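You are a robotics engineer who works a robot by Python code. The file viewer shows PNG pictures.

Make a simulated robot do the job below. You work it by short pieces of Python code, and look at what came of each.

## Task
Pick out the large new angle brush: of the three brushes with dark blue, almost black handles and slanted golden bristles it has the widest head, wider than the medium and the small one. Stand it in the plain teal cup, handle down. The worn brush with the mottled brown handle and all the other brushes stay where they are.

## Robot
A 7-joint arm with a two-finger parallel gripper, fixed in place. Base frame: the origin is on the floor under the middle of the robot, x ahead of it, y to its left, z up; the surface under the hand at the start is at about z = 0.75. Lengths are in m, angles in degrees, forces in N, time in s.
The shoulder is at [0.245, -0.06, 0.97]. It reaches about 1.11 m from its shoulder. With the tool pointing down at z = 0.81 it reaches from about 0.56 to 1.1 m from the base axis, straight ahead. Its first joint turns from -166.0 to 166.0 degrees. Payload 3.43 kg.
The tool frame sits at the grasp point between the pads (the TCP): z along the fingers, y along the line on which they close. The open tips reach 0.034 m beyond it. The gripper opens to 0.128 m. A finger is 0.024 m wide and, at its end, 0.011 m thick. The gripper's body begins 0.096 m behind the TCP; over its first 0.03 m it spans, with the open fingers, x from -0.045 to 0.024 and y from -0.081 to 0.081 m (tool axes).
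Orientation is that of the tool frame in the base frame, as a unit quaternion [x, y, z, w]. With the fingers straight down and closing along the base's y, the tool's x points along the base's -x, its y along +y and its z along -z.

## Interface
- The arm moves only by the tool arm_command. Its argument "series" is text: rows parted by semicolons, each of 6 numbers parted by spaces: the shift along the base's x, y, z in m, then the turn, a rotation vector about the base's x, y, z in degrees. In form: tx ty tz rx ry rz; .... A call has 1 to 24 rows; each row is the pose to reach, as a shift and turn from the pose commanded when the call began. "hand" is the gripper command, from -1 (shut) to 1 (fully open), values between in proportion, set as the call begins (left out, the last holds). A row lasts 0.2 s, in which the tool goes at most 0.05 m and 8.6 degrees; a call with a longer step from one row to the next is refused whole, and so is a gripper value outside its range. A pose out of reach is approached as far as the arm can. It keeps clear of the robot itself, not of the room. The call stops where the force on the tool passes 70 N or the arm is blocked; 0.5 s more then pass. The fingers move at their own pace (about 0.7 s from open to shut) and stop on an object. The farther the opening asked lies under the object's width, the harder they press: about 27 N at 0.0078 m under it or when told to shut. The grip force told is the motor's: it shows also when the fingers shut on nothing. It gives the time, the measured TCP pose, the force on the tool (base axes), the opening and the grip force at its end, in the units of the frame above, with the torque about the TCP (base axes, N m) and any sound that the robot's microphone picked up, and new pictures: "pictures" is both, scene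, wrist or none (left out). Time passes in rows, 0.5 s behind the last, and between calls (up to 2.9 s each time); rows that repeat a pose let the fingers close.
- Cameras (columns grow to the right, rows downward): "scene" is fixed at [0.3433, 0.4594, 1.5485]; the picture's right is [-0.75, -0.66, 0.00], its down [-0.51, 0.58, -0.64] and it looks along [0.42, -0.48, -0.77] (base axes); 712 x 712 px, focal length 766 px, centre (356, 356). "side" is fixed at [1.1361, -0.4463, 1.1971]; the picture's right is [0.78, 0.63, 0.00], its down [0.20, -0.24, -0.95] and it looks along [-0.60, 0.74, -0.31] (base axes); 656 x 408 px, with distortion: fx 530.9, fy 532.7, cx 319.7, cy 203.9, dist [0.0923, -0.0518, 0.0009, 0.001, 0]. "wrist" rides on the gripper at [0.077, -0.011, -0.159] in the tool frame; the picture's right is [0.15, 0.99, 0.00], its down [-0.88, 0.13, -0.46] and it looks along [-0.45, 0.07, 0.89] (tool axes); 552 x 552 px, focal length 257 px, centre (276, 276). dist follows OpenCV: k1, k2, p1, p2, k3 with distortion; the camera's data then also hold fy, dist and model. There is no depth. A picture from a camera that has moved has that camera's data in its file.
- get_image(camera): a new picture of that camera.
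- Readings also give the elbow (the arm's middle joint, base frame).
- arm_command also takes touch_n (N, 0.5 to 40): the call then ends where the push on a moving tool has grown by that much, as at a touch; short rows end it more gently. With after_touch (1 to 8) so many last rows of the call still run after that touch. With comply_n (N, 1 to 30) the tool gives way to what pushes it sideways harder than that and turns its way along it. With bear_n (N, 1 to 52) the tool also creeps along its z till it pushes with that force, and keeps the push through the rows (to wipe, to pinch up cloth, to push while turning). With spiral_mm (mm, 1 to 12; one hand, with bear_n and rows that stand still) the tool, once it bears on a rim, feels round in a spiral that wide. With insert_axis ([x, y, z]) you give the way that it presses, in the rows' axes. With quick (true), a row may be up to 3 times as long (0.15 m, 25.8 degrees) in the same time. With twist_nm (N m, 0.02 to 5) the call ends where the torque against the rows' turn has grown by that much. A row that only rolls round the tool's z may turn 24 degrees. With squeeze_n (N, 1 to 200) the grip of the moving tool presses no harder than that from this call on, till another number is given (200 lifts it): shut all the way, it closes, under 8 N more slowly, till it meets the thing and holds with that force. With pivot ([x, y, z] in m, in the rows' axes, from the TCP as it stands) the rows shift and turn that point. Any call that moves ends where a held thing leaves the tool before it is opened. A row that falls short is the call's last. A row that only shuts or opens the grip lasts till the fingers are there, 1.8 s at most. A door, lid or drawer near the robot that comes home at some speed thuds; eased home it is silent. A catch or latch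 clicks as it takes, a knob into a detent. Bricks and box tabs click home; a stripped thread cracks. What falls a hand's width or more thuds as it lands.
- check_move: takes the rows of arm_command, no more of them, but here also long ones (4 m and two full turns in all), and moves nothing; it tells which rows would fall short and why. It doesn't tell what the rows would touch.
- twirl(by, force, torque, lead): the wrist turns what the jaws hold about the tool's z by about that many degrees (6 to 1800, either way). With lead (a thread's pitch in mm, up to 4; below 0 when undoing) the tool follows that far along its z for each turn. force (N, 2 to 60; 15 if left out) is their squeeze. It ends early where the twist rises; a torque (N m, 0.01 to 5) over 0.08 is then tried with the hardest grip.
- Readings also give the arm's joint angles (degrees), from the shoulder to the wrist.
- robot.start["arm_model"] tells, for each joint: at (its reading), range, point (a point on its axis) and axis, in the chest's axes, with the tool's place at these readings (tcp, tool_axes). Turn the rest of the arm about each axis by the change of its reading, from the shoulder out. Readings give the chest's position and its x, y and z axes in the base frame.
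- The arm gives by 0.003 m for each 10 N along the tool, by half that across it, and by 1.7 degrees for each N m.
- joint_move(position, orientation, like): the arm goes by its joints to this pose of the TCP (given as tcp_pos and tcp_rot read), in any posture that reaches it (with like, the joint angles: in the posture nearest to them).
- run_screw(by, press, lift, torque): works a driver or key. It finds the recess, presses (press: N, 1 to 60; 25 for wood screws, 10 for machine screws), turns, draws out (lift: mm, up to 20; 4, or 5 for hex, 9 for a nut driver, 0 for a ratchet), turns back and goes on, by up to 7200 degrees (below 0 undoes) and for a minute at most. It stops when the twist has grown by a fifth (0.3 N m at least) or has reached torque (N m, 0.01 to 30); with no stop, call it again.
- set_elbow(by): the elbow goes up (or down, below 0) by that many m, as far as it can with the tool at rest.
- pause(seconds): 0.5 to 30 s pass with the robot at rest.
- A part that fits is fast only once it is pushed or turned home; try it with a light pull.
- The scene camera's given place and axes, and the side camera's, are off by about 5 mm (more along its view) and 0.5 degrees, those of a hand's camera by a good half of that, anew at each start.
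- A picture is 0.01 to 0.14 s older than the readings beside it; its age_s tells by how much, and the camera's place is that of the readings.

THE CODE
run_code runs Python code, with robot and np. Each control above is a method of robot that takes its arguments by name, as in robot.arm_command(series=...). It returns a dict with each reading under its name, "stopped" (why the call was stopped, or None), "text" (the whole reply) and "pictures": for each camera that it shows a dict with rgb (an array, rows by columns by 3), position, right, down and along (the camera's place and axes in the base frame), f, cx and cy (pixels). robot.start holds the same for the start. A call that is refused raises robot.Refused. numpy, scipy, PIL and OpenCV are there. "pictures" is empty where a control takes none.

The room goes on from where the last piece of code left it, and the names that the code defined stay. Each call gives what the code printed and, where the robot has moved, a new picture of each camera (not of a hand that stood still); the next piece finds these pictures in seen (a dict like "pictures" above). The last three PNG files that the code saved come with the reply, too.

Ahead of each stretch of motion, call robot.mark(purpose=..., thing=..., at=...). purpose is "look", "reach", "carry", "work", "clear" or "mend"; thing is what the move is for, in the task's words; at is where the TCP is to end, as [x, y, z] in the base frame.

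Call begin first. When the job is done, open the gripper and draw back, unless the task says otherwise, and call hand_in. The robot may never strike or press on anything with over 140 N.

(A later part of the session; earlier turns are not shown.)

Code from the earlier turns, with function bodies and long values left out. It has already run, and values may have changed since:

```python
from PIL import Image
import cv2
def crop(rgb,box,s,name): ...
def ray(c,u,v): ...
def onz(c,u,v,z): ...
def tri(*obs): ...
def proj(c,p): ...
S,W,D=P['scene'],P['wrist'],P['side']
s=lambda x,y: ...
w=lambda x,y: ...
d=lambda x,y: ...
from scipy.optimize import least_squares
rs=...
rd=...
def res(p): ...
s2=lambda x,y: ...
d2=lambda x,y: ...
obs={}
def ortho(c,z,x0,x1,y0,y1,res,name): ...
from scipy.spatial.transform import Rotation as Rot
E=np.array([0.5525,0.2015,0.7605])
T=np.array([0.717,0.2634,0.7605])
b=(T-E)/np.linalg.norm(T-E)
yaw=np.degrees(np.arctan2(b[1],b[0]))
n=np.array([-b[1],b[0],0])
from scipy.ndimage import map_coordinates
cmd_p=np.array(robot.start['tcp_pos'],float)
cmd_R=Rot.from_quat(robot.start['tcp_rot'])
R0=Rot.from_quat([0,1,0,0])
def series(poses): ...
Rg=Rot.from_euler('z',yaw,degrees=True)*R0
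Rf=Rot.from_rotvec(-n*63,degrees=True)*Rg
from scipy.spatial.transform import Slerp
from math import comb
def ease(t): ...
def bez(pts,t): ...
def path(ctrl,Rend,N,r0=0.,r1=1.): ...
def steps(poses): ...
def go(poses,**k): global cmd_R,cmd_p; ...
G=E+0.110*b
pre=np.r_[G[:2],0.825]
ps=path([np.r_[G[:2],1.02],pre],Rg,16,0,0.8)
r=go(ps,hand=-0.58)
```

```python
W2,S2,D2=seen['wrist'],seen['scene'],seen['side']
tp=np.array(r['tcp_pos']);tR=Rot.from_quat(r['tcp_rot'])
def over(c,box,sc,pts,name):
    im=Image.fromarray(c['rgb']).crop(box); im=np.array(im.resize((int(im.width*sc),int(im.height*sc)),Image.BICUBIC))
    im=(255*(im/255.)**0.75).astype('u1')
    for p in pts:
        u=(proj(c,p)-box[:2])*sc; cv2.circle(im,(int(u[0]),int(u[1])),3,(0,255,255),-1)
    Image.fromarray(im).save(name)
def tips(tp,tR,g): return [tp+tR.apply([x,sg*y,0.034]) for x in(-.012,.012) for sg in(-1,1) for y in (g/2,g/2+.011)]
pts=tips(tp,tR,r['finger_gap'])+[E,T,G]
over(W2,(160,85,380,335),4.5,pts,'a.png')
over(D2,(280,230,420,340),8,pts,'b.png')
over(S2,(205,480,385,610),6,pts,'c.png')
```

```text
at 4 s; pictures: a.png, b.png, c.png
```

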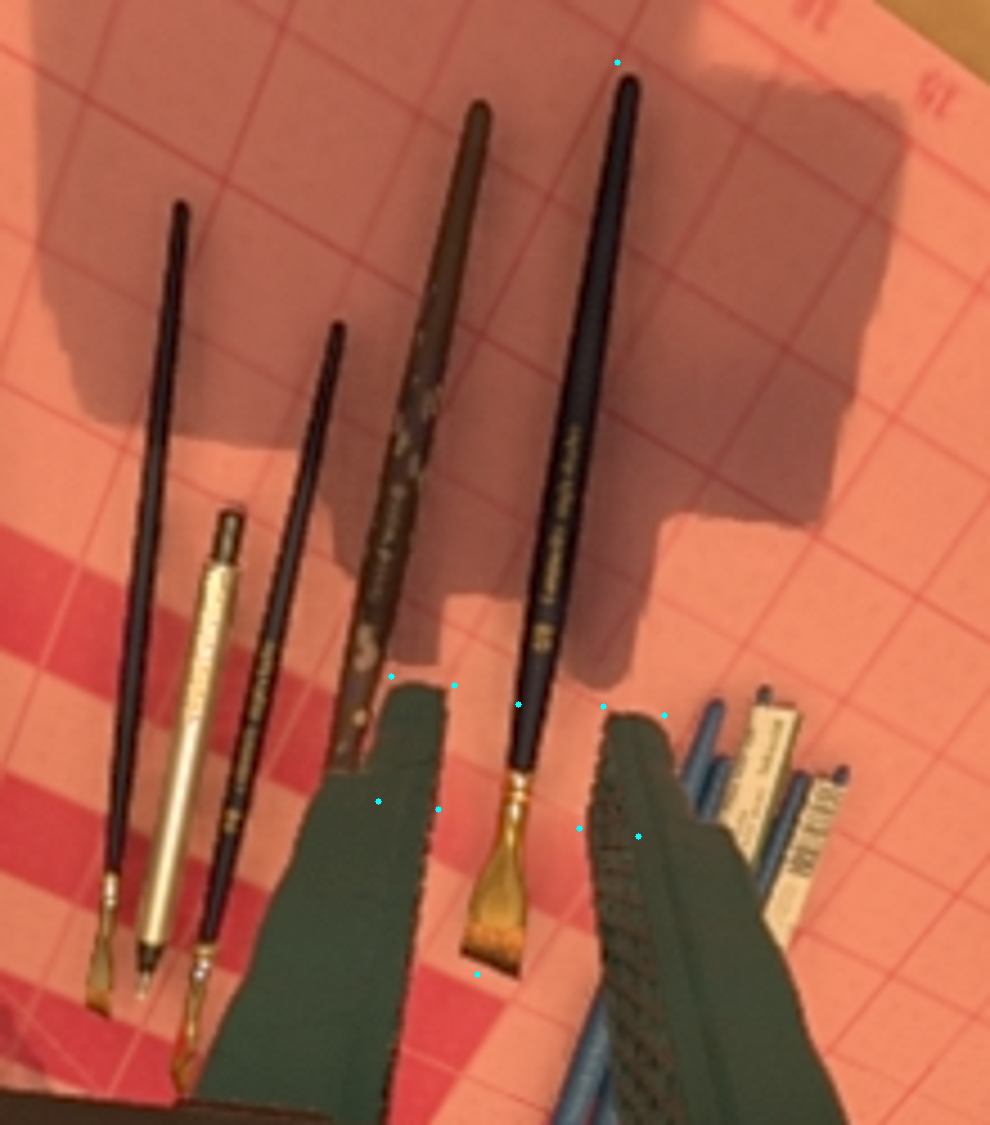

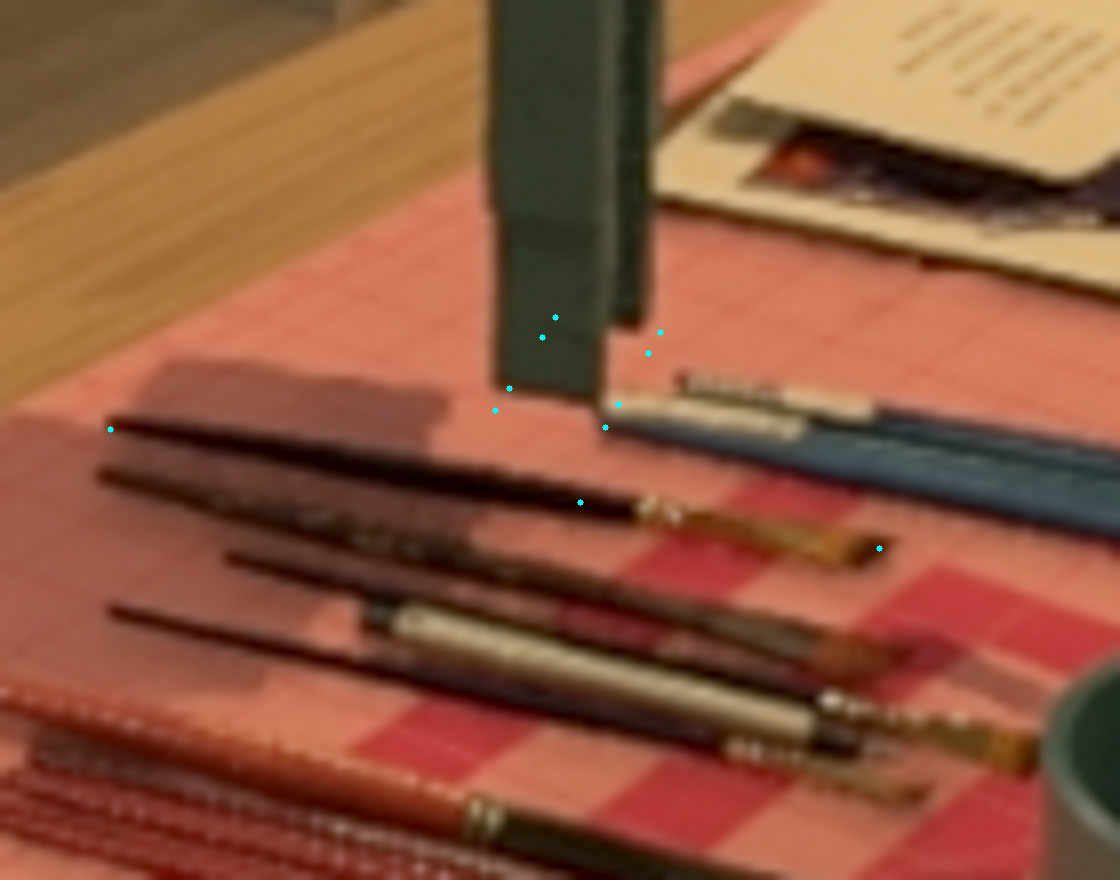

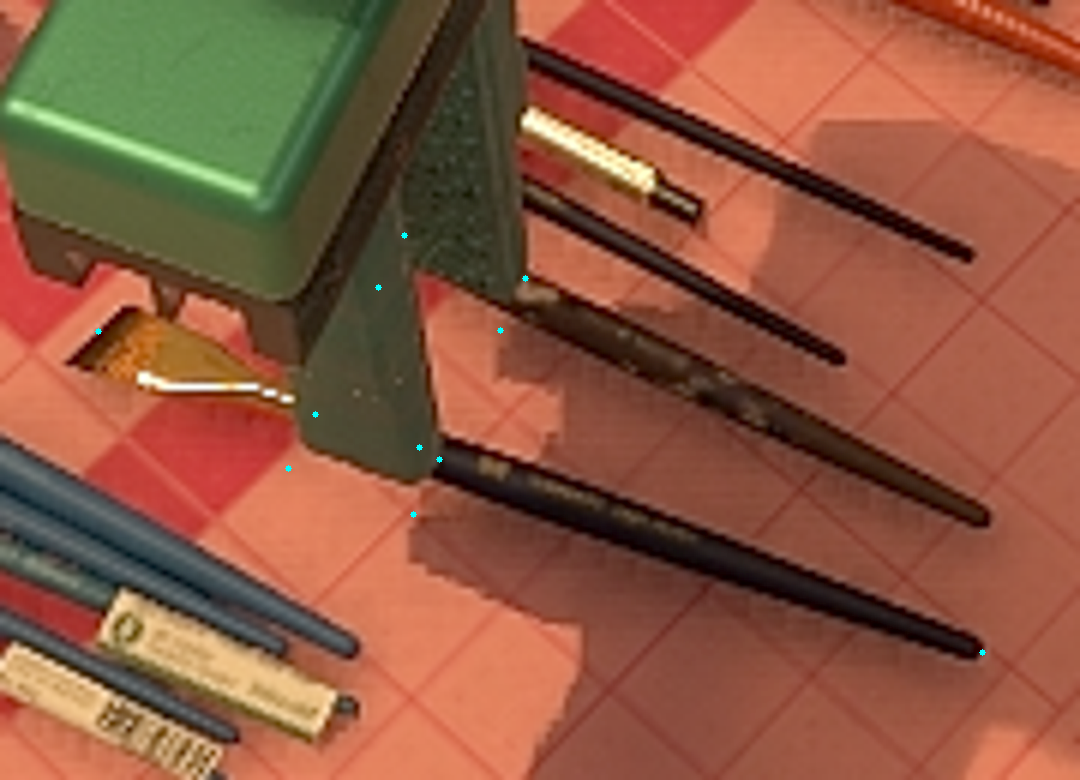

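```python
def shifted(c,du,dv):
    c=dict(c);c['cx']+=du;c['cy']+=dv;return c
Sc=shifted(S,8/6,-28/6);Dc=shifted(D,-4/8,-23/8);Wc=shifted(W,0,0.8);W2c=shifted(W2,0,0.8)
s=lambda x,y:(Sc,190+x/5,390+y/5)
w=lambda x,y:(Wc,320+x/7,170+y/7)
d=lambda x,y:(Dc,255+x/6,255+y/6)
w2=lambda x,y:(W2c,160+x/4.5,85+y/4.5)
F={}
for nme,o in dict(end=(s(893,992),d(230,165),w(714,105),w2(630,75)),ferr=(s(360,800),d(630,232),w(698,542),w2(520,772)),tip=(s(155,730),d(808,265),w(690,690),w2(490,969)),worn_end=(s(900,884),d(222,205),w(622,155),w2(481,100)),med_end=(s(780,750),d(318,267),w(538,303),w2(339,321)),small_end=(s(888,664),d(230,307),w(433,270),w2(182,201))).items():
    F[nme]=tri(*o)[0];print(nme,tri(*o),tri(*o[:2])[0],tri(*o[2:])[0],onz(*o[3],0.756))
def res(p):
    r=[]
    for x,y in rs: r.append(np.linalg.norm(onz(Sc,160+x/7,270+y/7,p[2])[:2]-p[:2])-p[3])
    for x,y in rd: r.append(np.linalg.norm(onz(Dc,390+x/7,280+y/7,p[2])[:2]-p[:2])-p[3])
    return r
f=least_squares(res,[0.85,0.1,0.85,0.04]);print(f.x,np.abs(f.fun).max());cup=f.x
print(onz(*w2(531,705),0.756),G, (onz(*w2(531,705),0.756)-tp)@n)
```

```text
end (array([0.5517, 0.2037, 0.7554]), [0.0008, 0.0009, 0.0006, 0.0002]) [0.5513 0.2041 0.7557] [0.5518 0.2038 0.7542] [0.5519 0.2039 0.756 ]
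ferr (array([0.6693, 0.2481, 0.7548]), [0.001, 0.002, 0.0009, 0.0005]) [0.6685 0.2482 0.7545] [0.6702 0.2486 0.7538] [0.6692 0.2482 0.756 ]
tip (array([0.7172, 0.2666, 0.7528]), [0.0007, 0.0012, 0.0006, 0.0006]) [0.7166 0.2668 0.7525] [0.7182 0.2672 0.7517] [0.716  0.2661 0.756 ]
worn_end (array([0.5668, 0.1839, 0.7552]), [0.001, 0.0013, 0.0009, 0.0]) [0.5661 0.1843 0.7552] [0.5672 0.1838 0.7553] [0.5669 0.184  0.756 ]
med_end (array([0.6088, 0.1771, 0.7523]), [0.0007, 0.0008, 0.0007, 0.0002]) [0.6082 0.1774 0.7522] [0.6093 0.177  0.7523] [0.6086 0.1774 0.756 ]
small_end (array([0.6045, 0.1449, 0.7521]), [0.0008, 0.0013, 0.0006, 0.0006]) [0.6037 0.1451 0.752 ] [0.6051 0.1449 0.7519] [0.6047 0.1459 0.756 ]
[0.8938 0.0971 0.8496 0.041 ] 0.0015947049786471448
[0.655  0.2429 0.756 ] [0.6555 0.2402 0.7605] 0.0026264231142478266
at 4 s; pictures: none, as the robot has not moved
```

```python
E=F['end'];T=F['tip']
G=np.array([0.6550,0.2428,0.755])
ps=path([np.r_[G[:2],0.815],np.r_[G[:2],0.805],np.r_[G[:2],0.785]],Rg,6)
robot.mark(purpose='reach',thing='large new angle brush',at=[G[0],G[1],0.785])
r=go(ps,touch_n=3)
```

```text
clock: 6.5
tcp_pos: [0.6527, 0.2419, 0.7868]
tcp_rot: [-0.179, 0.984, 0.0, -0.001]
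contact_force: [0.4, 0.6, 0.7]
torque: [0.02, -0.02, 0.0]
finger_gap: 0.0263
finger_force: 0.1
joint angles: [-25.5, 27.1, 16.5, 120.2, 9.4, 32.8, 14.5]
elbow: [0.4596, 0.0551, 1.3564]
joints allow a turn about the tool's z of: [160.0, -190.0]
chest position: [0.2589, 0.0, 0.9667]
chest axes: [[0.9999, -0.0002, -0.0138], [0.0002, 1.0, 0.0], [0.0138, 0.0, 0.9999]]
at 6 s; pictures: scene, wrist, side
```

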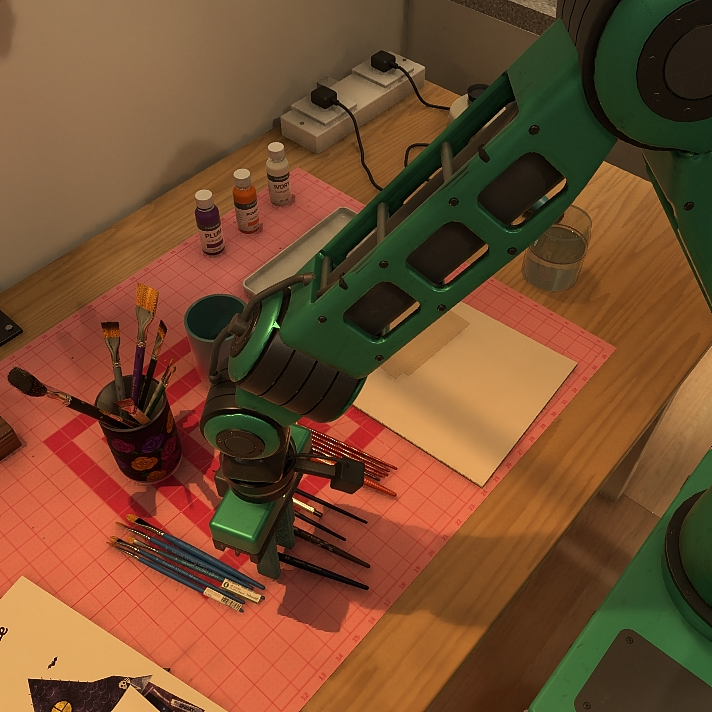

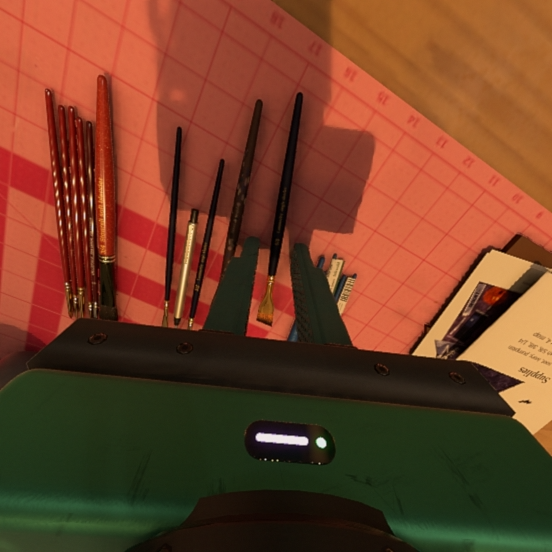

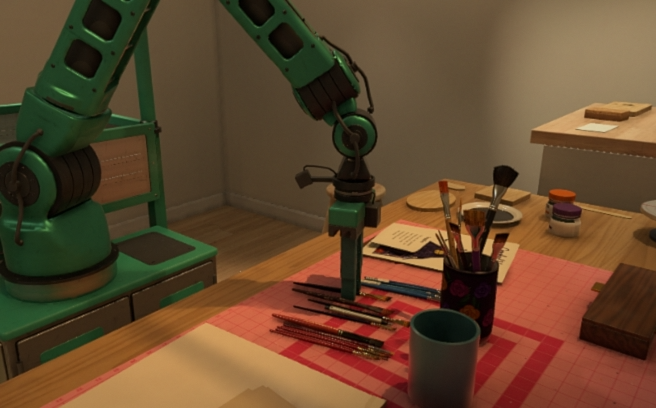

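```python
print(r['stopped'])
g=robot.get_image(camera='wrist');print(g['text'])
W3,S3,D3=seen['wrist'],seen['scene'],seen['side']
print(W3['position'],g['pictures']['wrist']['position'],W2['position'])
tp=np.array(r['tcp_pos']);tR=Rot.from_quat(r['tcp_rot'])
pts=tips(tp,tR,r['finger_gap'])+[E,T,F['ferr']]
over(shifted(W3,0,.8),(160,85,380,335),4.5,pts,'a.png')
over(shifted(D3,-.5,-23/8),(280,230,420,340),8,[],'b.png')
over(shifted(S3,8/6,-28/6),(205,500,385,630),6,[],'c.png')
```

```text
None
taken
[0.5839 0.2057 0.9454] [0.5839 0.2057 0.9454] [0.5859 0.2022 0.9853]
at 6 s; pictures: a.png, b.png, c.png
```

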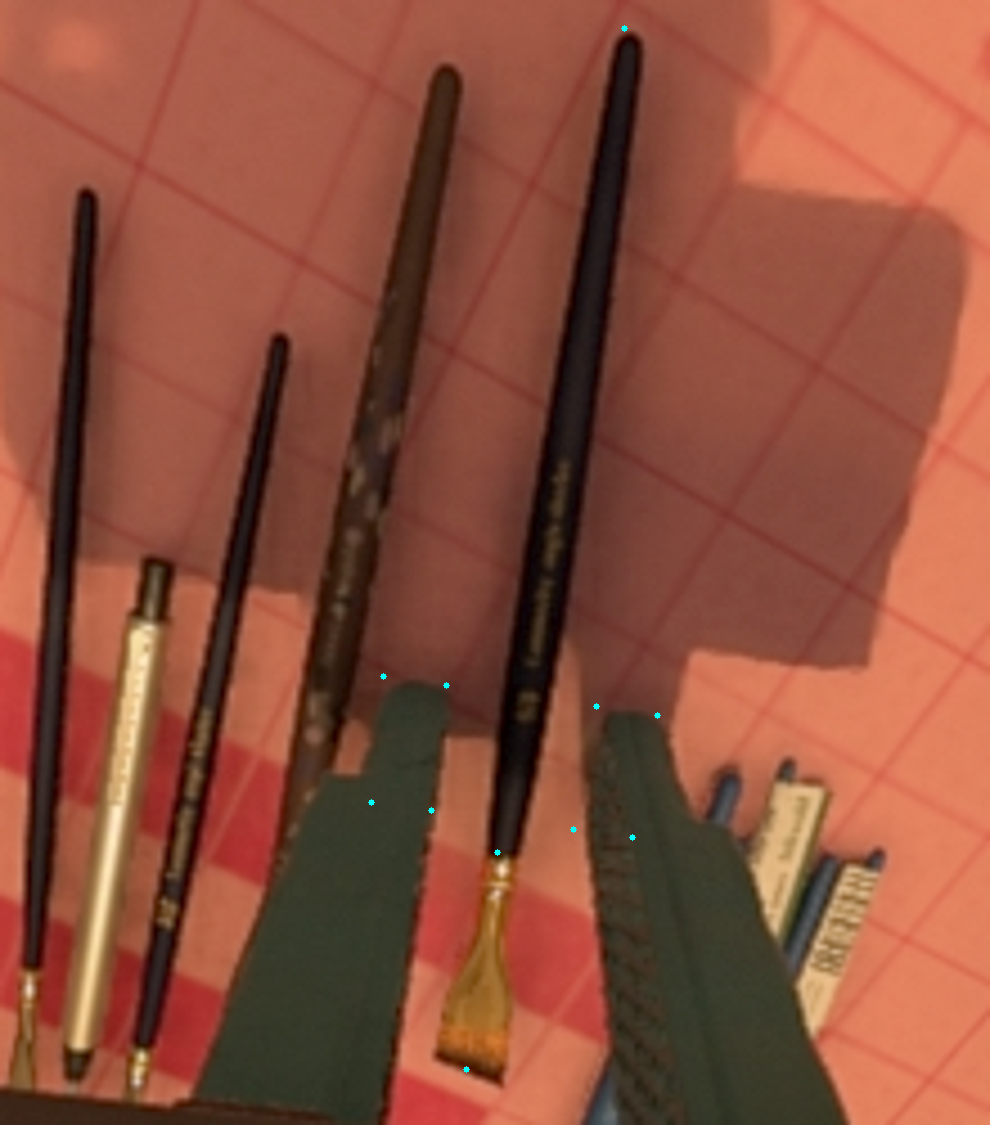

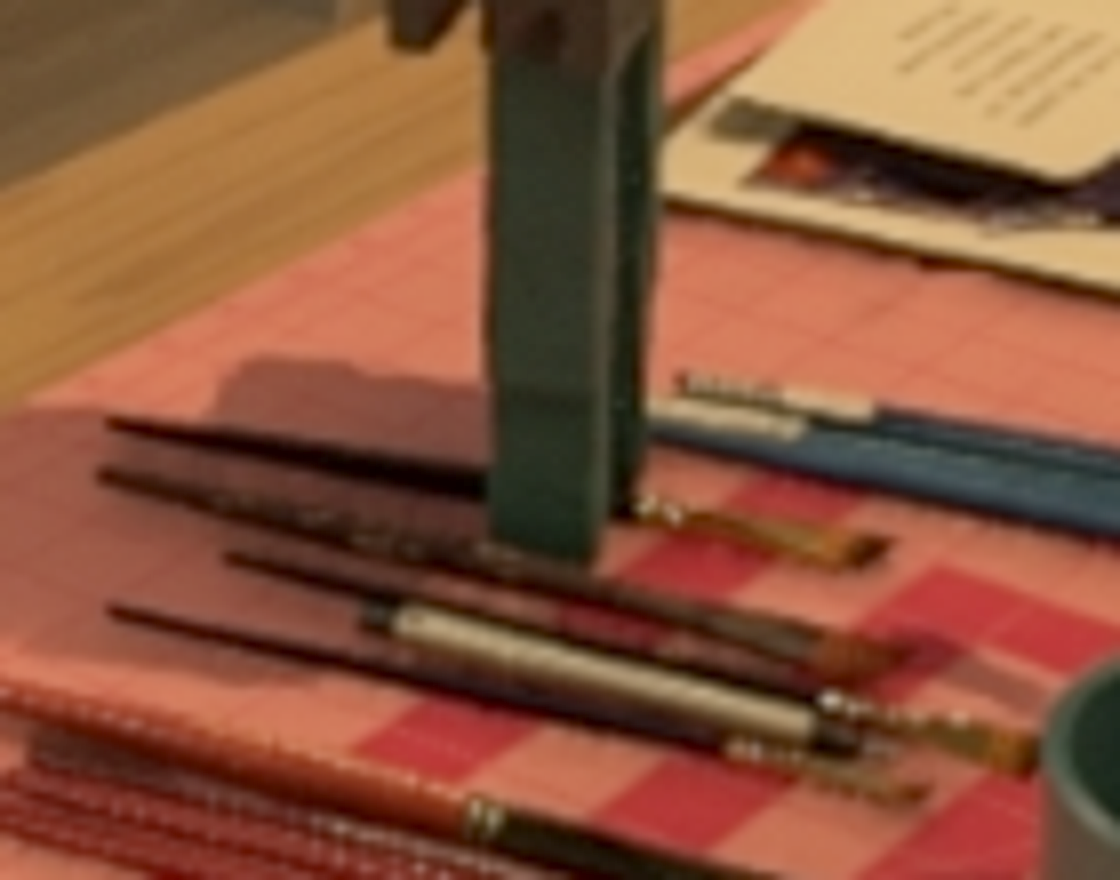

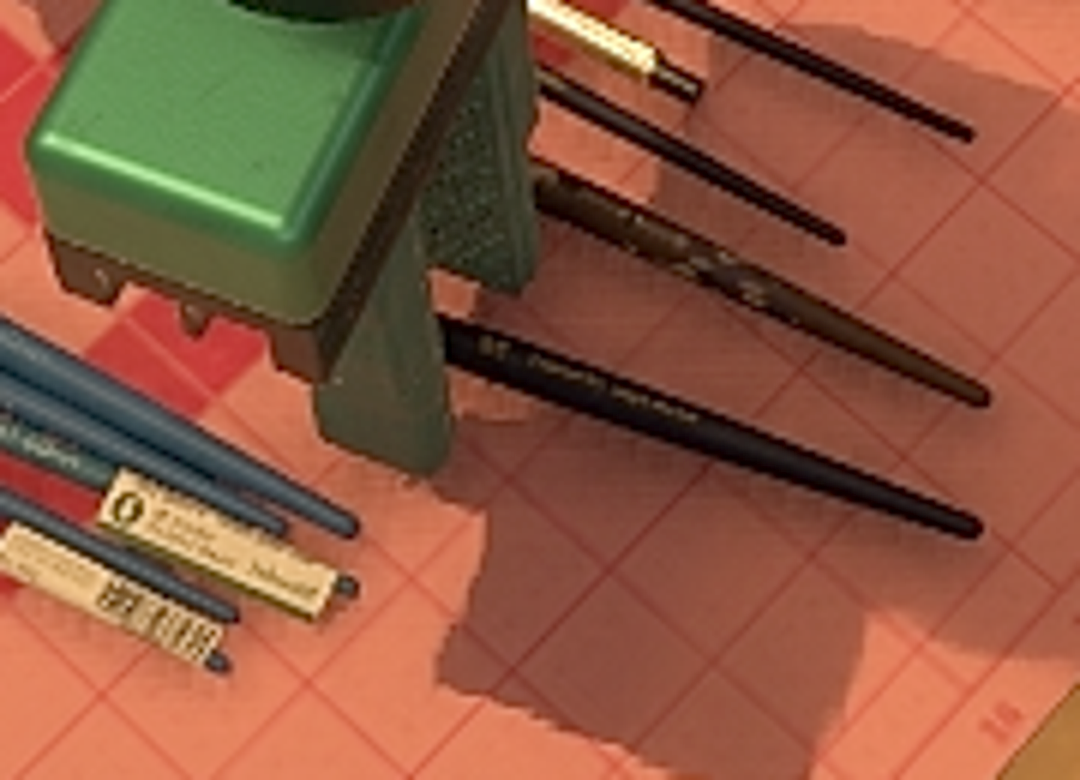

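```python
robot.mark(purpose='reach',thing='large new angle brush',at=[G[0],G[1],0.7845])
r=go([(cmd_p+[0,0,-0.0022],Rg)],touch_n=2.5)
print(r['stopped'])
if r['contact_force'][2]<6:
    r=go([(cmd_p,cmd_R)],hand=-1,squeeze_n=18)
```

```text
clock: 7.4
tcp_pos: [0.6523, 0.2417, 0.7855]
tcp_rot: [-0.179, 0.984, 0.0, -0.001]
contact_force: [0.1, 0.3, 1.1]
torque: [-0.04, 0.03, 0.02]
finger_gap: 0.0263
finger_force: 0.1
joint angles: [-25.5, 27.1, 16.6, 120.3, 9.4, 32.8, 14.5]
elbow: [0.4596, 0.0551, 1.3564]
joints allow a turn about the tool's z of: [160.0, -190.0]
chest position: [0.2589, 0.0, 0.9668]
chest axes: [[0.9999, -0.0002, -0.0137], [0.0002, 1.0, 0.0], [0.0137, 0.0, 0.9999]]
stopped in row 1: the force on the tool changed by as much as was asked; the commanded pose now lies on the row's line, as far along as the tool got
stopped in row 1: the force on the tool changed by as much as was asked; the commanded pose now lies on the row's line, as far along as the tool got
clock: 8.6
tcp_pos: [0.6524, 0.2417, 0.7856]
tcp_rot: [-0.179, 0.984, 0.0, -0.002]
contact_force: [-0.5, 0.6, 0.1]
mean force: [0.06, -0.14, 0.19]
torque: [0.02, 0.02, 0.01]
finger_gap: 0.008
finger_force: 15.5
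joint angles: [-25.4, 27.1, 16.5, 120.1, 9.3, 33.0, 14.5]
elbow: [0.4596, 0.0551, 1.3564]
joints allow a turn about the tool's z of: [160.0, -190.0]
chest position: [0.2589, 0.0, 0.9667]
chest axes: [[0.9999, -0.0002, -0.0137], [0.0002, 1.0, 0.0], [0.0137, 0.0, 0.9999]]
at 9 s; pictures: scene, wrist, side
```

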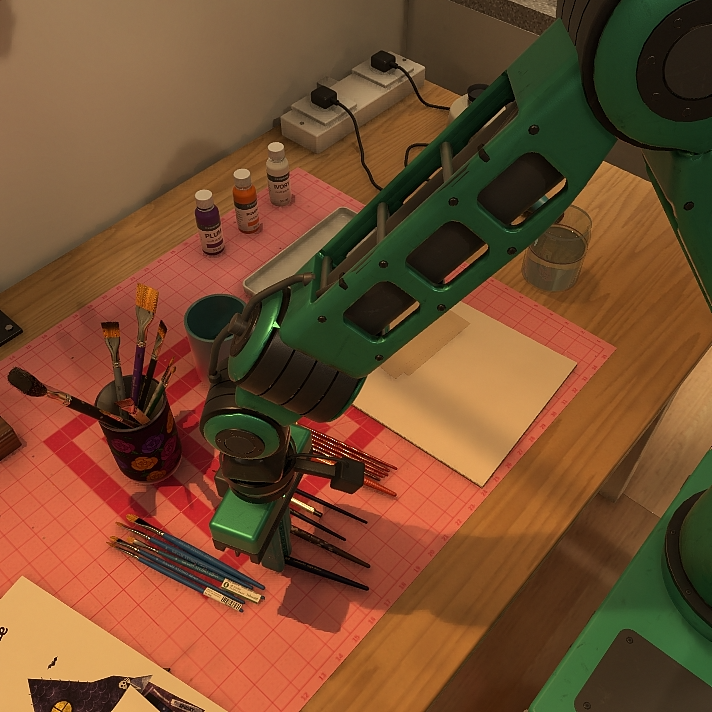

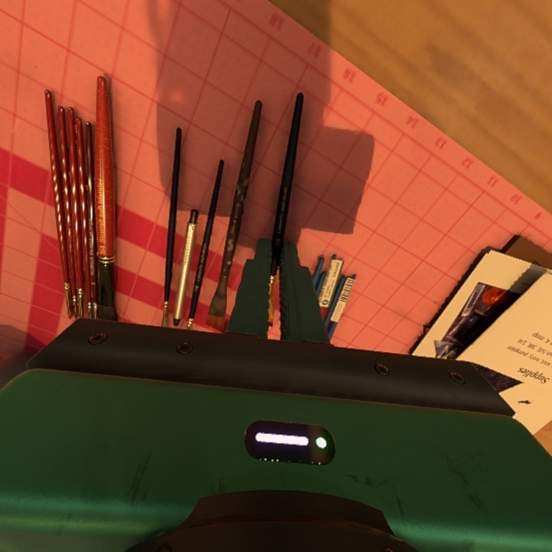

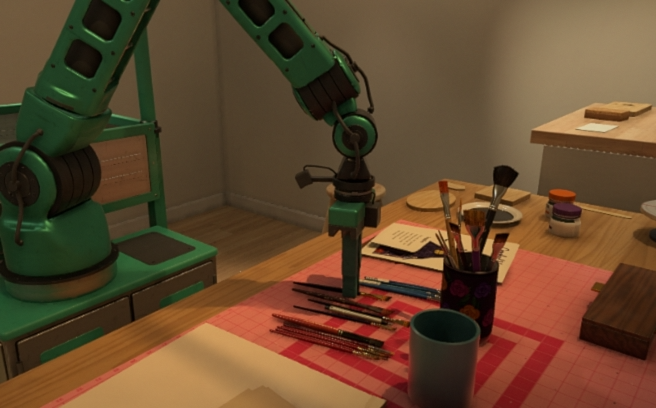

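```python
tp=np.array(r['tcp_pos']);tR=Rot.from_quat(r['tcp_rot'])
Et=tR.inv().apply(np.r_[E[:2],0.756]-tp);Tt=tR.inv().apply(np.r_[T[:2],0.755]-tp);print(Et,Tt)
lean=25
Rf=Rot.from_rotvec(-n*(90-lean),degrees=True)*Rg
Epre=np.r_[cup[:2],cup[2]+0.025]+0.003*b
ppre=Epre-Rf.apply(Et);print(ppre)
ps=path([cmd_p+[0,0,0.13],np.array([0.66,0.17,0.99]),np.array([0.76,0.07,1.02]),ppre],Rf,22,0.2,0.95);print(steps(ps))
def box(x0,x1,y0,y1,z0,z1,k=0.008): return np.array([[x,y,z] for x in np.linspace(x0,x1,int((x1-x0)/k)+2) for y in np.linspace(y0,y1,int((y1-y0)/k)+2) for z in np.linspace(z0,z1,int((z1-z0)/k)+2)])
parts=dict(brush=np.linspace(Et,Tt,40),fing=box(-.012,.012,-.02,.02,-.096,.034,.004),body=box(-.045,.03,-.081,.081,-.16,-.096),cam=box(.03,.115,-.04,.02,-.21,-.145),wrist=box(-.05,.05,-.05,.05,-.3,-.16,.015))
from scipy.spatial import cKDTree
off=np.array([0,0.003,-0.006]);fc=obs['cupc']+off
th=np.linspace(0,2*np.pi,80)
cyl=lambda c,rr:np.array([[c[0]+rr*np.cos(t),c[1]+rr*np.sin(t),z] for t in th for z in np.linspace(.752,c[2],25)])
O1=cKDTree(np.vstack([np.linspace(v+off,fc-[0,0,.06],40) for k,v in obs.items() if k!='cupc']+[cyl(fc,.042)]));O2=cKDTree(np.vstack([cyl(cup,.041),cyl(cup,.037)]))
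def clear(ps):
    for p,R in ps:
        print(p,'end',p+R.apply(Et),' '.join('%s %.3f/%.3f/%.3f'%(k,O1.query(p+R.apply(v))[0].min(),O2.query(p+R.apply(v))[0].min(),(p+R.apply(v))[:,2].min()-.7515) for k,v in parts.items() if k!='wrist'))
clear(ps)
Efin=np.r_[cup[:2],0.758]-0.022*b
clear([(Efin-Rf.apply(Et),Rf)])
print(robot.check_move(series=series(ps))['text'])
```

```text
[ 0.1076 -0.0001  0.03  ] [-0.0695  0.0005  0.0303]
[0.9137 0.1047 0.9847]
(np.float64(0.032116360413779334), np.float64(6.186834159875728))
[0.6523 0.2417 0.7878] end [0.5516 0.2037 0.758 ] brush 0.099/0.204/0.006 fing 0.147/0.217/0.002 body 0.099/0.153/0.132 cam 0.171/0.246/0.181
[0.6523 0.2416 0.7947] end [0.5516 0.2036 0.7648] brush 0.099/0.204/0.013 fing 0.147/0.217/0.009 body 0.098/0.155/0.139 cam 0.171/0.249/0.188
[0.6524 0.241  0.8059] end [0.5517 0.203  0.7761] brush 0.099/0.203/0.024 fing 0.144/0.217/0.020 body 0.097/0.158/0.150 cam 0.172/0.253/0.199
[0.6527 0.2395 0.8213] end [0.552  0.2016 0.7915] brush 0.098/0.202/0.039 fing 0.140/0.216/0.036 body 0.097/0.163/0.166 cam 0.172/0.259/0.215
[0.6534 0.2364 0.8403] end [0.5528 0.1985 0.8101] brush 0.097/0.199/0.059 fing 0.135/0.214/0.055 body 0.098/0.170/0.185 cam 0.174/0.267/0.234
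[0.655  0.2309 0.8624] end [0.5551 0.1932 0.8298] brush 0.095/0.194/0.078 fing 0.134/0.209/0.077 body 0.101/0.181/0.206 cam 0.180/0.277/0.253
[0.6582 0.222  0.8864] end [0.5597 0.1849 0.8493] brush 0.091/0.186/0.098 fing 0.136/0.201/0.100 body 0.106/0.196/0.229 cam 0.192/0.290/0.272
[0.6641 0.2095 0.9111] end [0.5679 0.1732 0.8677] brush 0.088/0.177/0.116 fing 0.137/0.191/0.124 body 0.118/0.212/0.251 cam 0.207/0.303/0.289
[0.6738 0.1933 0.9346] end [0.5809 0.1583 0.8836] brush 0.085/0.168/0.132 fing 0.131/0.180/0.147 body 0.133/0.229/0.271 cam 0.224/0.314/0.302
[0.6881 0.1746 0.9555] end [0.5998 0.1413 0.8958] brush 0.073/0.162/0.144 fing 0.118/0.168/0.168 body 0.148/0.243/0.287 cam 0.239/0.321/0.310
[0.7071 0.1551 0.9724] end [0.6248 0.124  0.9037] brush 0.073/0.159/0.152 fing 0.107/0.156/0.185 body 0.160/0.255/0.298 cam 0.251/0.323/0.311
[0.7304 0.1368 0.9849] end [0.6553 0.1084 0.9073] brush 0.072/0.156/0.156 fing 0.095/0.145/0.198 body 0.170/0.262/0.303 cam 0.259/0.319/0.306
[0.7567 0.1214 0.9928] end [0.6899 0.0962 0.907 ] brush 0.074/0.145/0.156 fing 0.088/0.135/0.207 body 0.177/0.259/0.303 cam 0.263/0.309/0.295
[0.7844 0.11   0.9969] end [0.7264 0.0881 0.904 ] brush 0.072/0.126/0.152 fing 0.074/0.124/0.212 body 0.180/0.246/0.299 cam 0.253/0.294/0.280
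[0.8117 0.1027 0.9979] end [0.7628 0.0843 0.8992] brush 0.073/0.100/0.148 fing 0.068/0.118/0.214 body 0.177/0.229/0.291 cam 0.238/0.272/0.263
[0.8372 0.0991 0.9968] end [0.7971 0.0839 0.8937] brush 0.073/0.072/0.142 fing 0.056/0.117/0.215 body 0.163/0.211/0.281 cam 0.220/0.245/0.245
[0.8598 0.0983 0.9945] end [0.8276 0.0861 0.8883] brush 0.073/0.047/0.137 fing 0.053/0.116/0.214 body 0.143/0.194/0.271 cam 0.203/0.217/0.227
[0.8789 0.0992 0.9917] end [0.8532 0.0895 0.8834] brush 0.075/0.034/0.132 fing 0.055/0.115/0.213 body 0.125/0.178/0.262 cam 0.188/0.193/0.213
[0.894  0.101  0.9889] end [0.8732 0.0931 0.8795] brush 0.078/0.034/0.128 fing 0.058/0.113/0.211 body 0.109/0.166/0.254 cam 0.175/0.173/0.201
[0.9049 0.1029 0.9867] end [0.887  0.096  0.8767] brush 0.082/0.041/0.125 fing 0.061/0.112/0.210 body 0.098/0.158/0.249 cam 0.165/0.159/0.194
[0.9115 0.1042 0.9852] end [0.8944 0.0977 0.8751] brush 0.085/0.044/0.124 fing 0.062/0.110/0.208 body 0.092/0.154/0.247 cam 0.159/0.152/0.191
[0.9137 0.1047 0.9847] end [0.8966 0.0982 0.8746] brush 0.086/0.042/0.123 fing 0.062/0.110/0.208 body 0.090/0.153/0.247 cam 0.158/0.150/0.190
[0.8903 0.0959 0.8682] end [0.8732 0.0894 0.758 ] brush 0.102/0.015/0.007 fing 0.097/0.005/0.091 body 0.068/0.070/0.130 cam 0.160/0.119/0.074
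every row is in reach
at 9 s; pictures: scene, wrist, side
```

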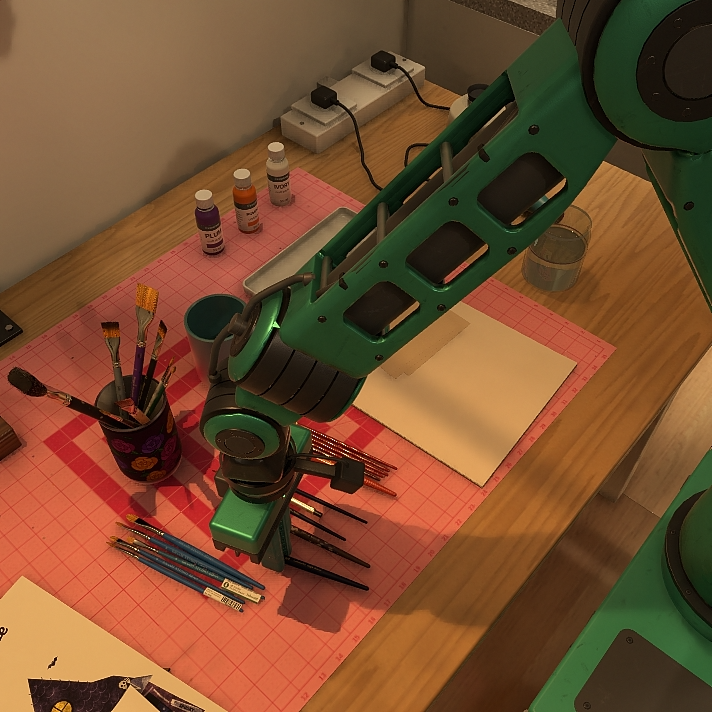

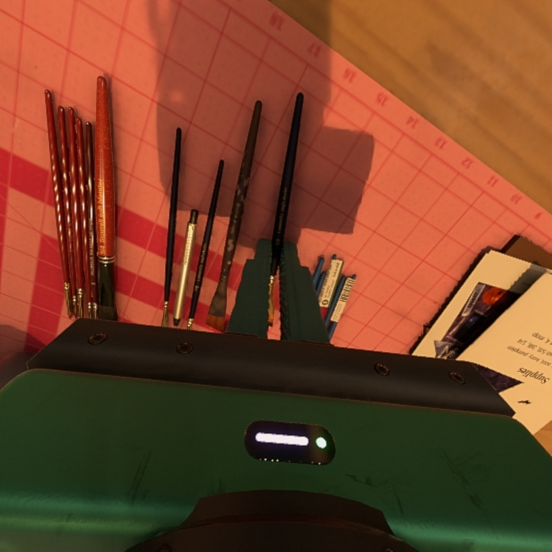

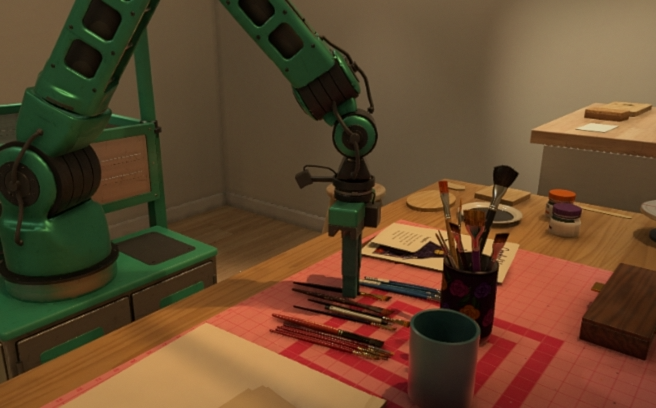

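```python
pfin=Efin-Rf.apply(Et)
robot.mark(purpose='carry',thing='large new angle brush',at=list(map(float,pfin)))
r=go(ps)
```

```text
clock: 13.4
tcp_pos: [0.9151, 0.1048, 0.9839]
tcp_rot: [-0.153, 0.829, 0.096, 0.529]
contact_force: [0.3, 0.3, -0.7]
torque: [0.03, 0.0, -0.01]
finger_gap: 0.0077
finger_force: 21.2
joint angles: [-5.8, 16.9, 3.5, 125.7, -11.0, -27.3, -11.3]
elbow: [0.4166, -0.0411, 1.3931]
joints allow a turn about the tool's z of: [180.0, -160.0]
chest position: [0.2589, 0.0, 0.9667]
chest axes: [[0.9999, -0.0001, -0.0138], [0.0001, 1.0, 0.0], [0.0138, 0.0, 0.9999]]
at 13 s; pictures: scene, wrist, side
```

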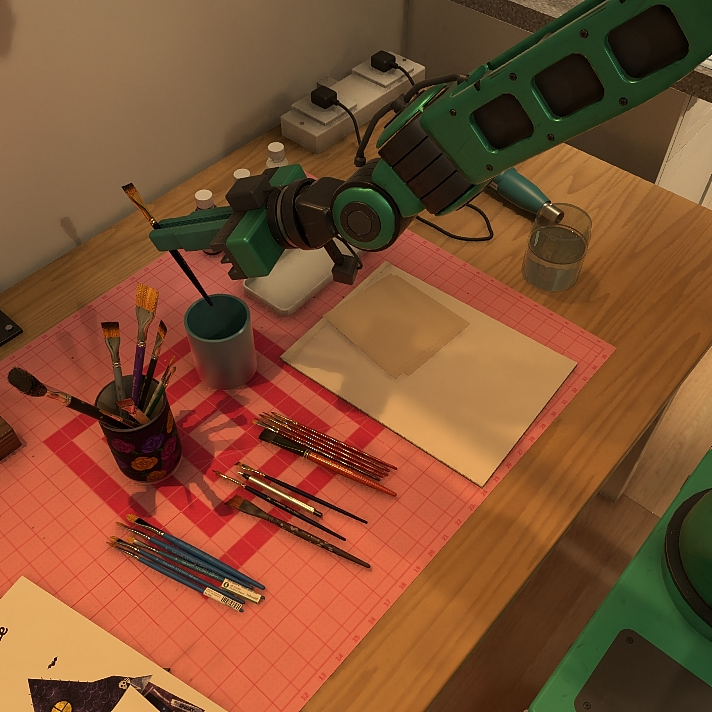

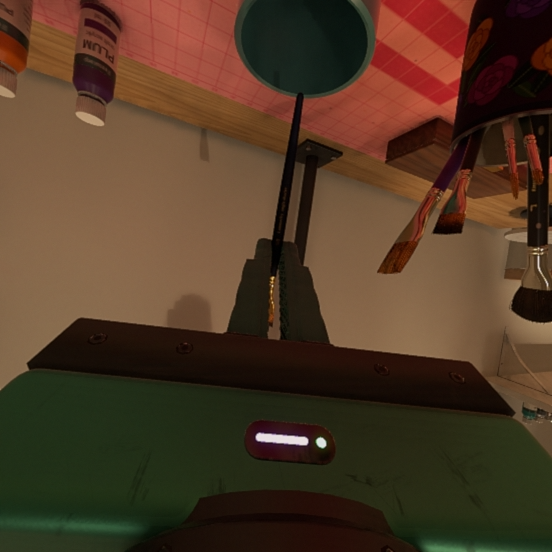

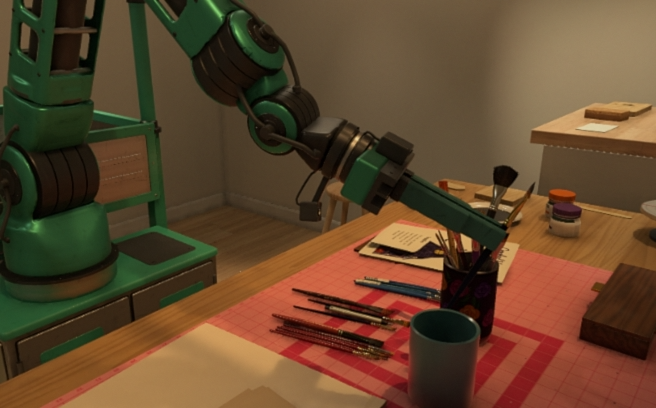

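```python
W4,S4,D4=shifted(seen['wrist'],1,.8),shifted(seen['scene'],8/6,-28/6),shifted(seen['side'],-.5,-23/8)
tp=np.array(r['tcp_pos']);tR=Rot.from_quat(r['tcp_rot'])
ring=[np.r_[cup[:2]+.041*np.array([np.cos(t),np.sin(t)]),cup[2]] for t in np.linspace(0,6.28,24)]
pts=ring+[tp+tR.apply(Et),tp+tR.apply(Tt)]+tips(tp,tR,r['finger_gap'])
over(W4,(210,0,400,160),5,pts,'a.png');over(S4,(110,170,290,400),4.5,pts,'b.png');over(D4,(390,170,560,408),4.5,pts,'c.png')
for u,v in [(241,30),(368,35),(305,94),(260,76),(350,75)]:
    q=onz(W4,u,v,cup[2]);print(q,np.linalg.norm(q[:2]-cup[:2]))
```

```text
[0.9082 0.0601 0.8496] 0.03970446416176791
[0.8718 0.1218 0.8496] 0.03302490932612889
[0.9325 0.1174 0.8496] 0.04369716558164764
[0.9354 0.082  0.8496] 0.04426610805259917
[0.8993 0.1324 0.8496] 0.03571217768019769
at 13 s; pictures: a.png, b.png, c.png
```

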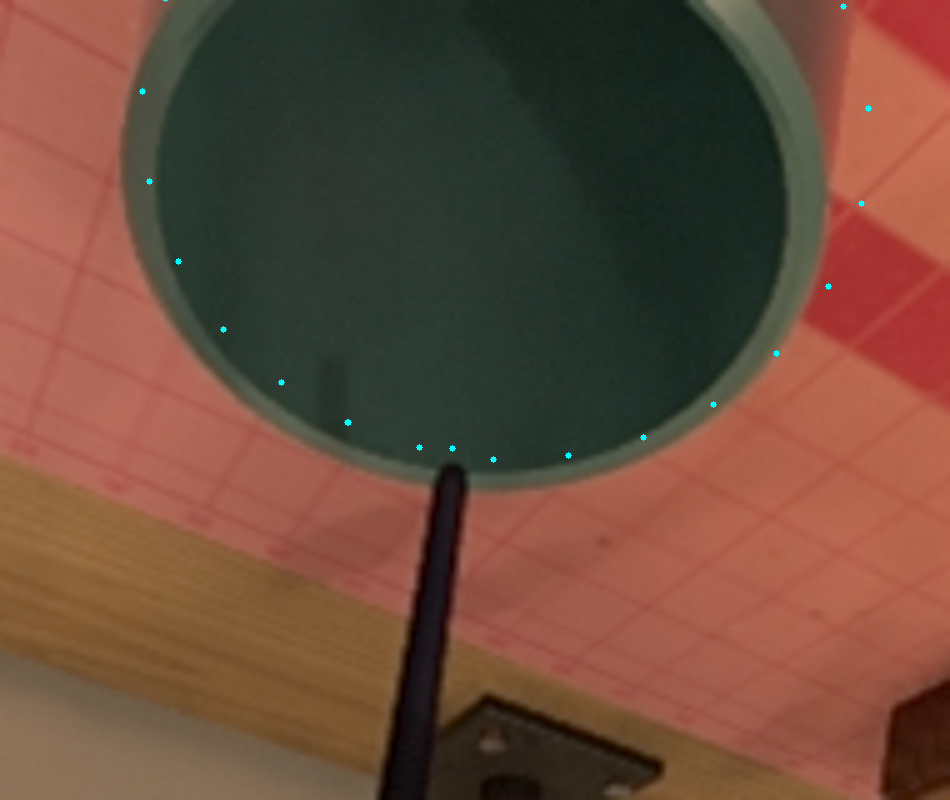

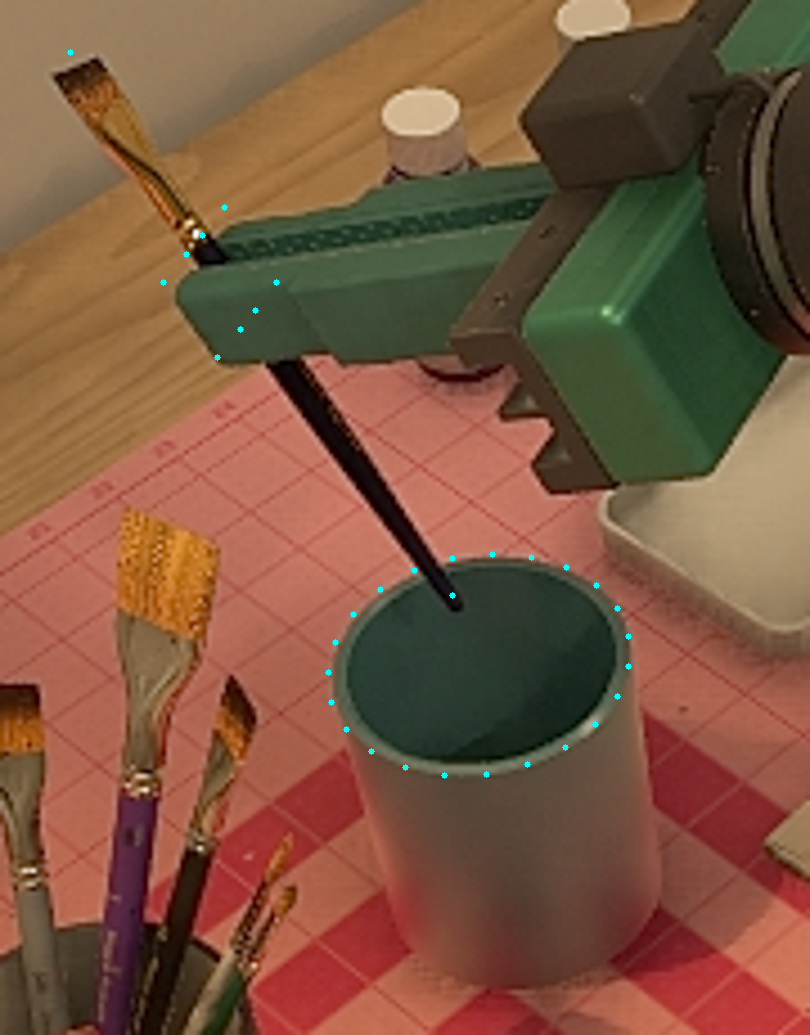

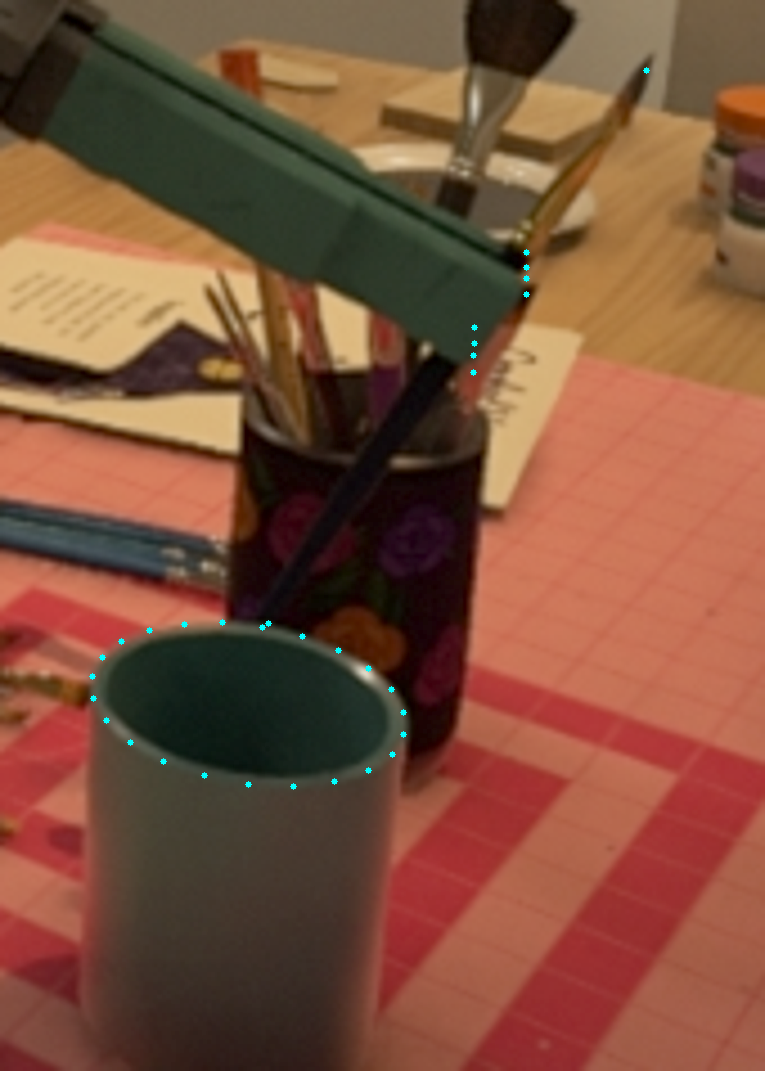

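```python
cup=np.array([0.8965,0.0948,0.851,0.041])
O2=cKDTree(np.vstack([cyl(cup,.041),cyl(cup,.0365)]))
parts['fing']=np.vstack([box(-.012,.012,-.021,.021,-.096,.0,.003),box(-.012,.012,-.015,.015,0,.034,.003)])
Efin=np.r_[cup[:2],0.757]-0.023*b;pfin=Efin-Rf.apply(Et)
clear([(pfin,Rf)])
robot.mark(purpose='carry',thing='large new angle brush',at=list(map(float,pfin)))
r=go(path([pfin+[0,0,0.018]+0.002*b],Rf,8))
if not r['stopped']:
    r=go([(cmd_p+(pfin-cmd_p)*k/5,Rf) for k in range(1,6)],touch_n=1.8)
```

```text
[0.892  0.0932 0.8672] end [0.875  0.0867 0.757 ] brush 0.106/0.014/0.006 fing 0.099/0.007/0.090 body 0.068/0.070/0.129 cam 0.162/0.119/0.073
clock: 15.4
tcp_pos: [0.8949, 0.0946, 0.8849]
tcp_rot: [-0.153, 0.829, 0.096, 0.529]
contact_force: [0.5, -0.5, -0.6]
torque: [-0.03, 0.0, -0.01]
finger_gap: 0.0077
finger_force: 21.5
joint angles: [-4.2, 26.9, 3.3, 131.6, -15.5, -42.3, -18.1]
elbow: [0.4876, -0.0398, 1.3597]
joints allow a turn about the tool's z of: [190.0, -150.0]
chest position: [0.2589, 0.0, 0.9667]
chest axes: [[0.9999, -0.0001, -0.0138], [0.0001, 1.0, 0.0], [0.0138, 0.0, 0.9999]]
clock: 17.1
tcp_pos: [0.8918, 0.0937, 0.8699]
tcp_rot: [-0.153, 0.829, 0.096, 0.529]
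contact_force: [0.6, -0.2, 1.2]
torque: [0.03, -0.03, 0.02]
finger_gap: 0.0077
finger_force: 21.1
joint angles: [-3.9, 28.8, 3.3, 132.1, -16.5, -44.5, -19.5]
elbow: [0.5001, -0.0409, 1.3524]
joints allow a turn about the tool's z of: [190.0, -150.0]
chest position: [0.2589, 0.0, 0.9668]
chest axes: [[0.9999, -0.0001, -0.0137], [0.0001, 1.0, 0.0], [0.0137, 0.0, 0.9999]]
stopped in row 5: the force on the tool changed by as much as was asked; the commanded pose now lies on the row's line, as far along as the tool got
at 17 s; pictures: scene, wrist, side
```

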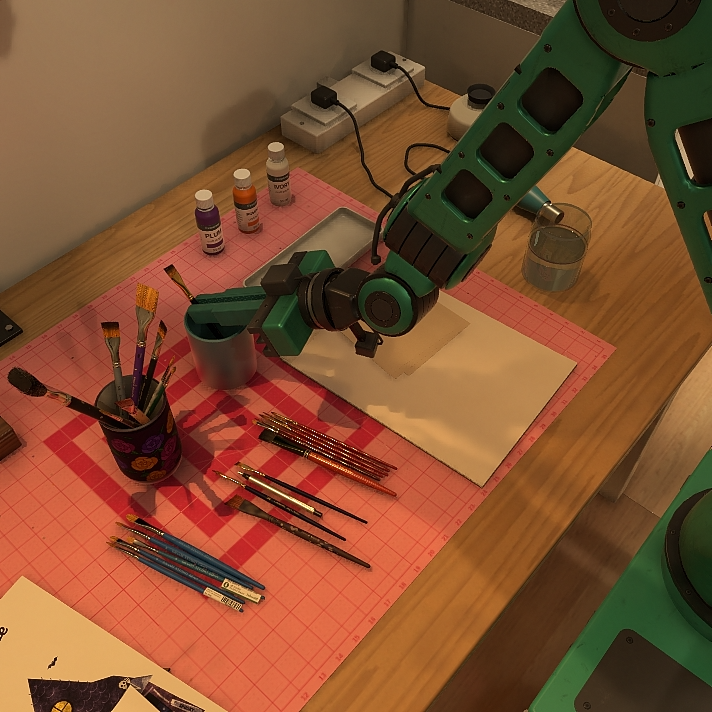

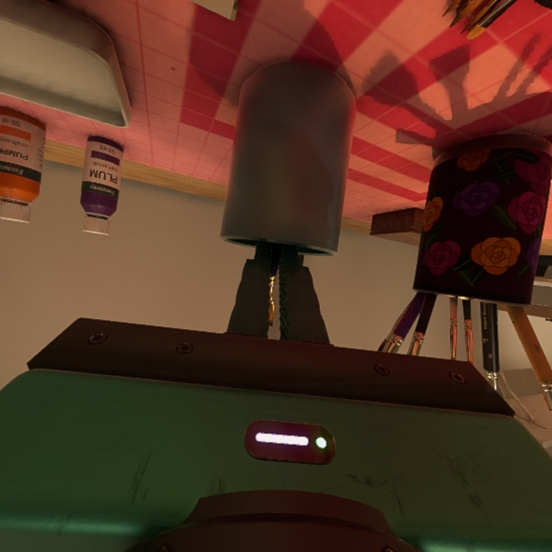

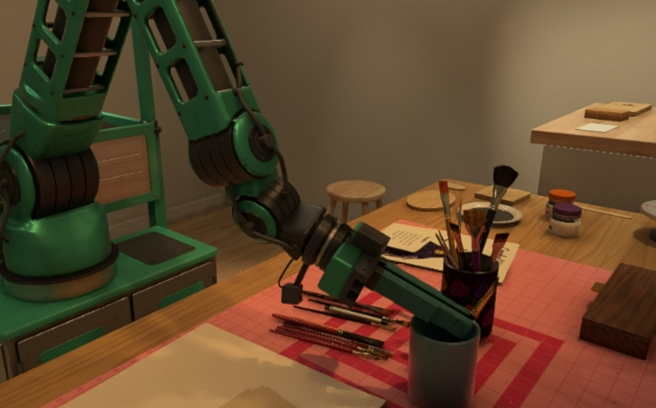

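```python
zt=Rf.apply([0,0,1])
pend=cmd_p-0.10*zt+[0,0,0.07]
robot.mark(purpose='clear',thing='large new angle brush',at=list(map(float,pend)))
r=go([(cmd_p,cmd_R)],hand=-0.70)
if r['finger_gap']>0.014:
    r=go(path([cmd_p-0.05*zt+[0,0,0.015],pend],cmd_R,8))
```

```text
clock: 17.7
tcp_pos: [0.8927, 0.0932, 0.8703]
tcp_rot: [-0.152, 0.829, 0.095, 0.529]
contact_force: [0.7, -1.3, 0.3]
mean force: [-0.28, -0.11, 0.6]
torque: [0.0, 0.01, -0.02]
finger_gap: 0.0189
finger_force: 0.0
joint angles: [-3.9, 28.8, 3.3, 131.9, -16.5, -44.3, -19.4]
elbow: [0.5001, -0.0409, 1.3524]
joints allow a turn about the tool's z of: [190.0, -150.0]
chest position: [0.2589, 0.0, 0.9668]
chest axes: [[0.9999, -0.0001, -0.0137], [0.0001, 1.0, 0.0], [0.0137, 0.0, 0.9999]]
clock: 19.8
tcp_pos: [0.8081, 0.062, 0.9813]
tcp_rot: [-0.152, 0.829, 0.095, 0.529]
contact_force: [1.1, 0.4, -0.1]
torque: [-0.03, -0.04, -0.03]
finger_gap: 0.0189
finger_force: 0.1
joint angles: [-0.5, 6.8, 1.9, 142.1, -19.2, -32.0, -18.8]
elbow: [0.3424, -0.0565, 1.4177]
joints allow a turn about the tool's z of: [190.0, -150.0]
chest position: [0.2589, 0.0, 0.9668]
chest axes: [[0.9999, 0.0, -0.0137], [0.0, 1.0, 0.0], [0.0137, 0.0, 0.9999]]
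at 20 s; pictures: scene, wrist, side
```

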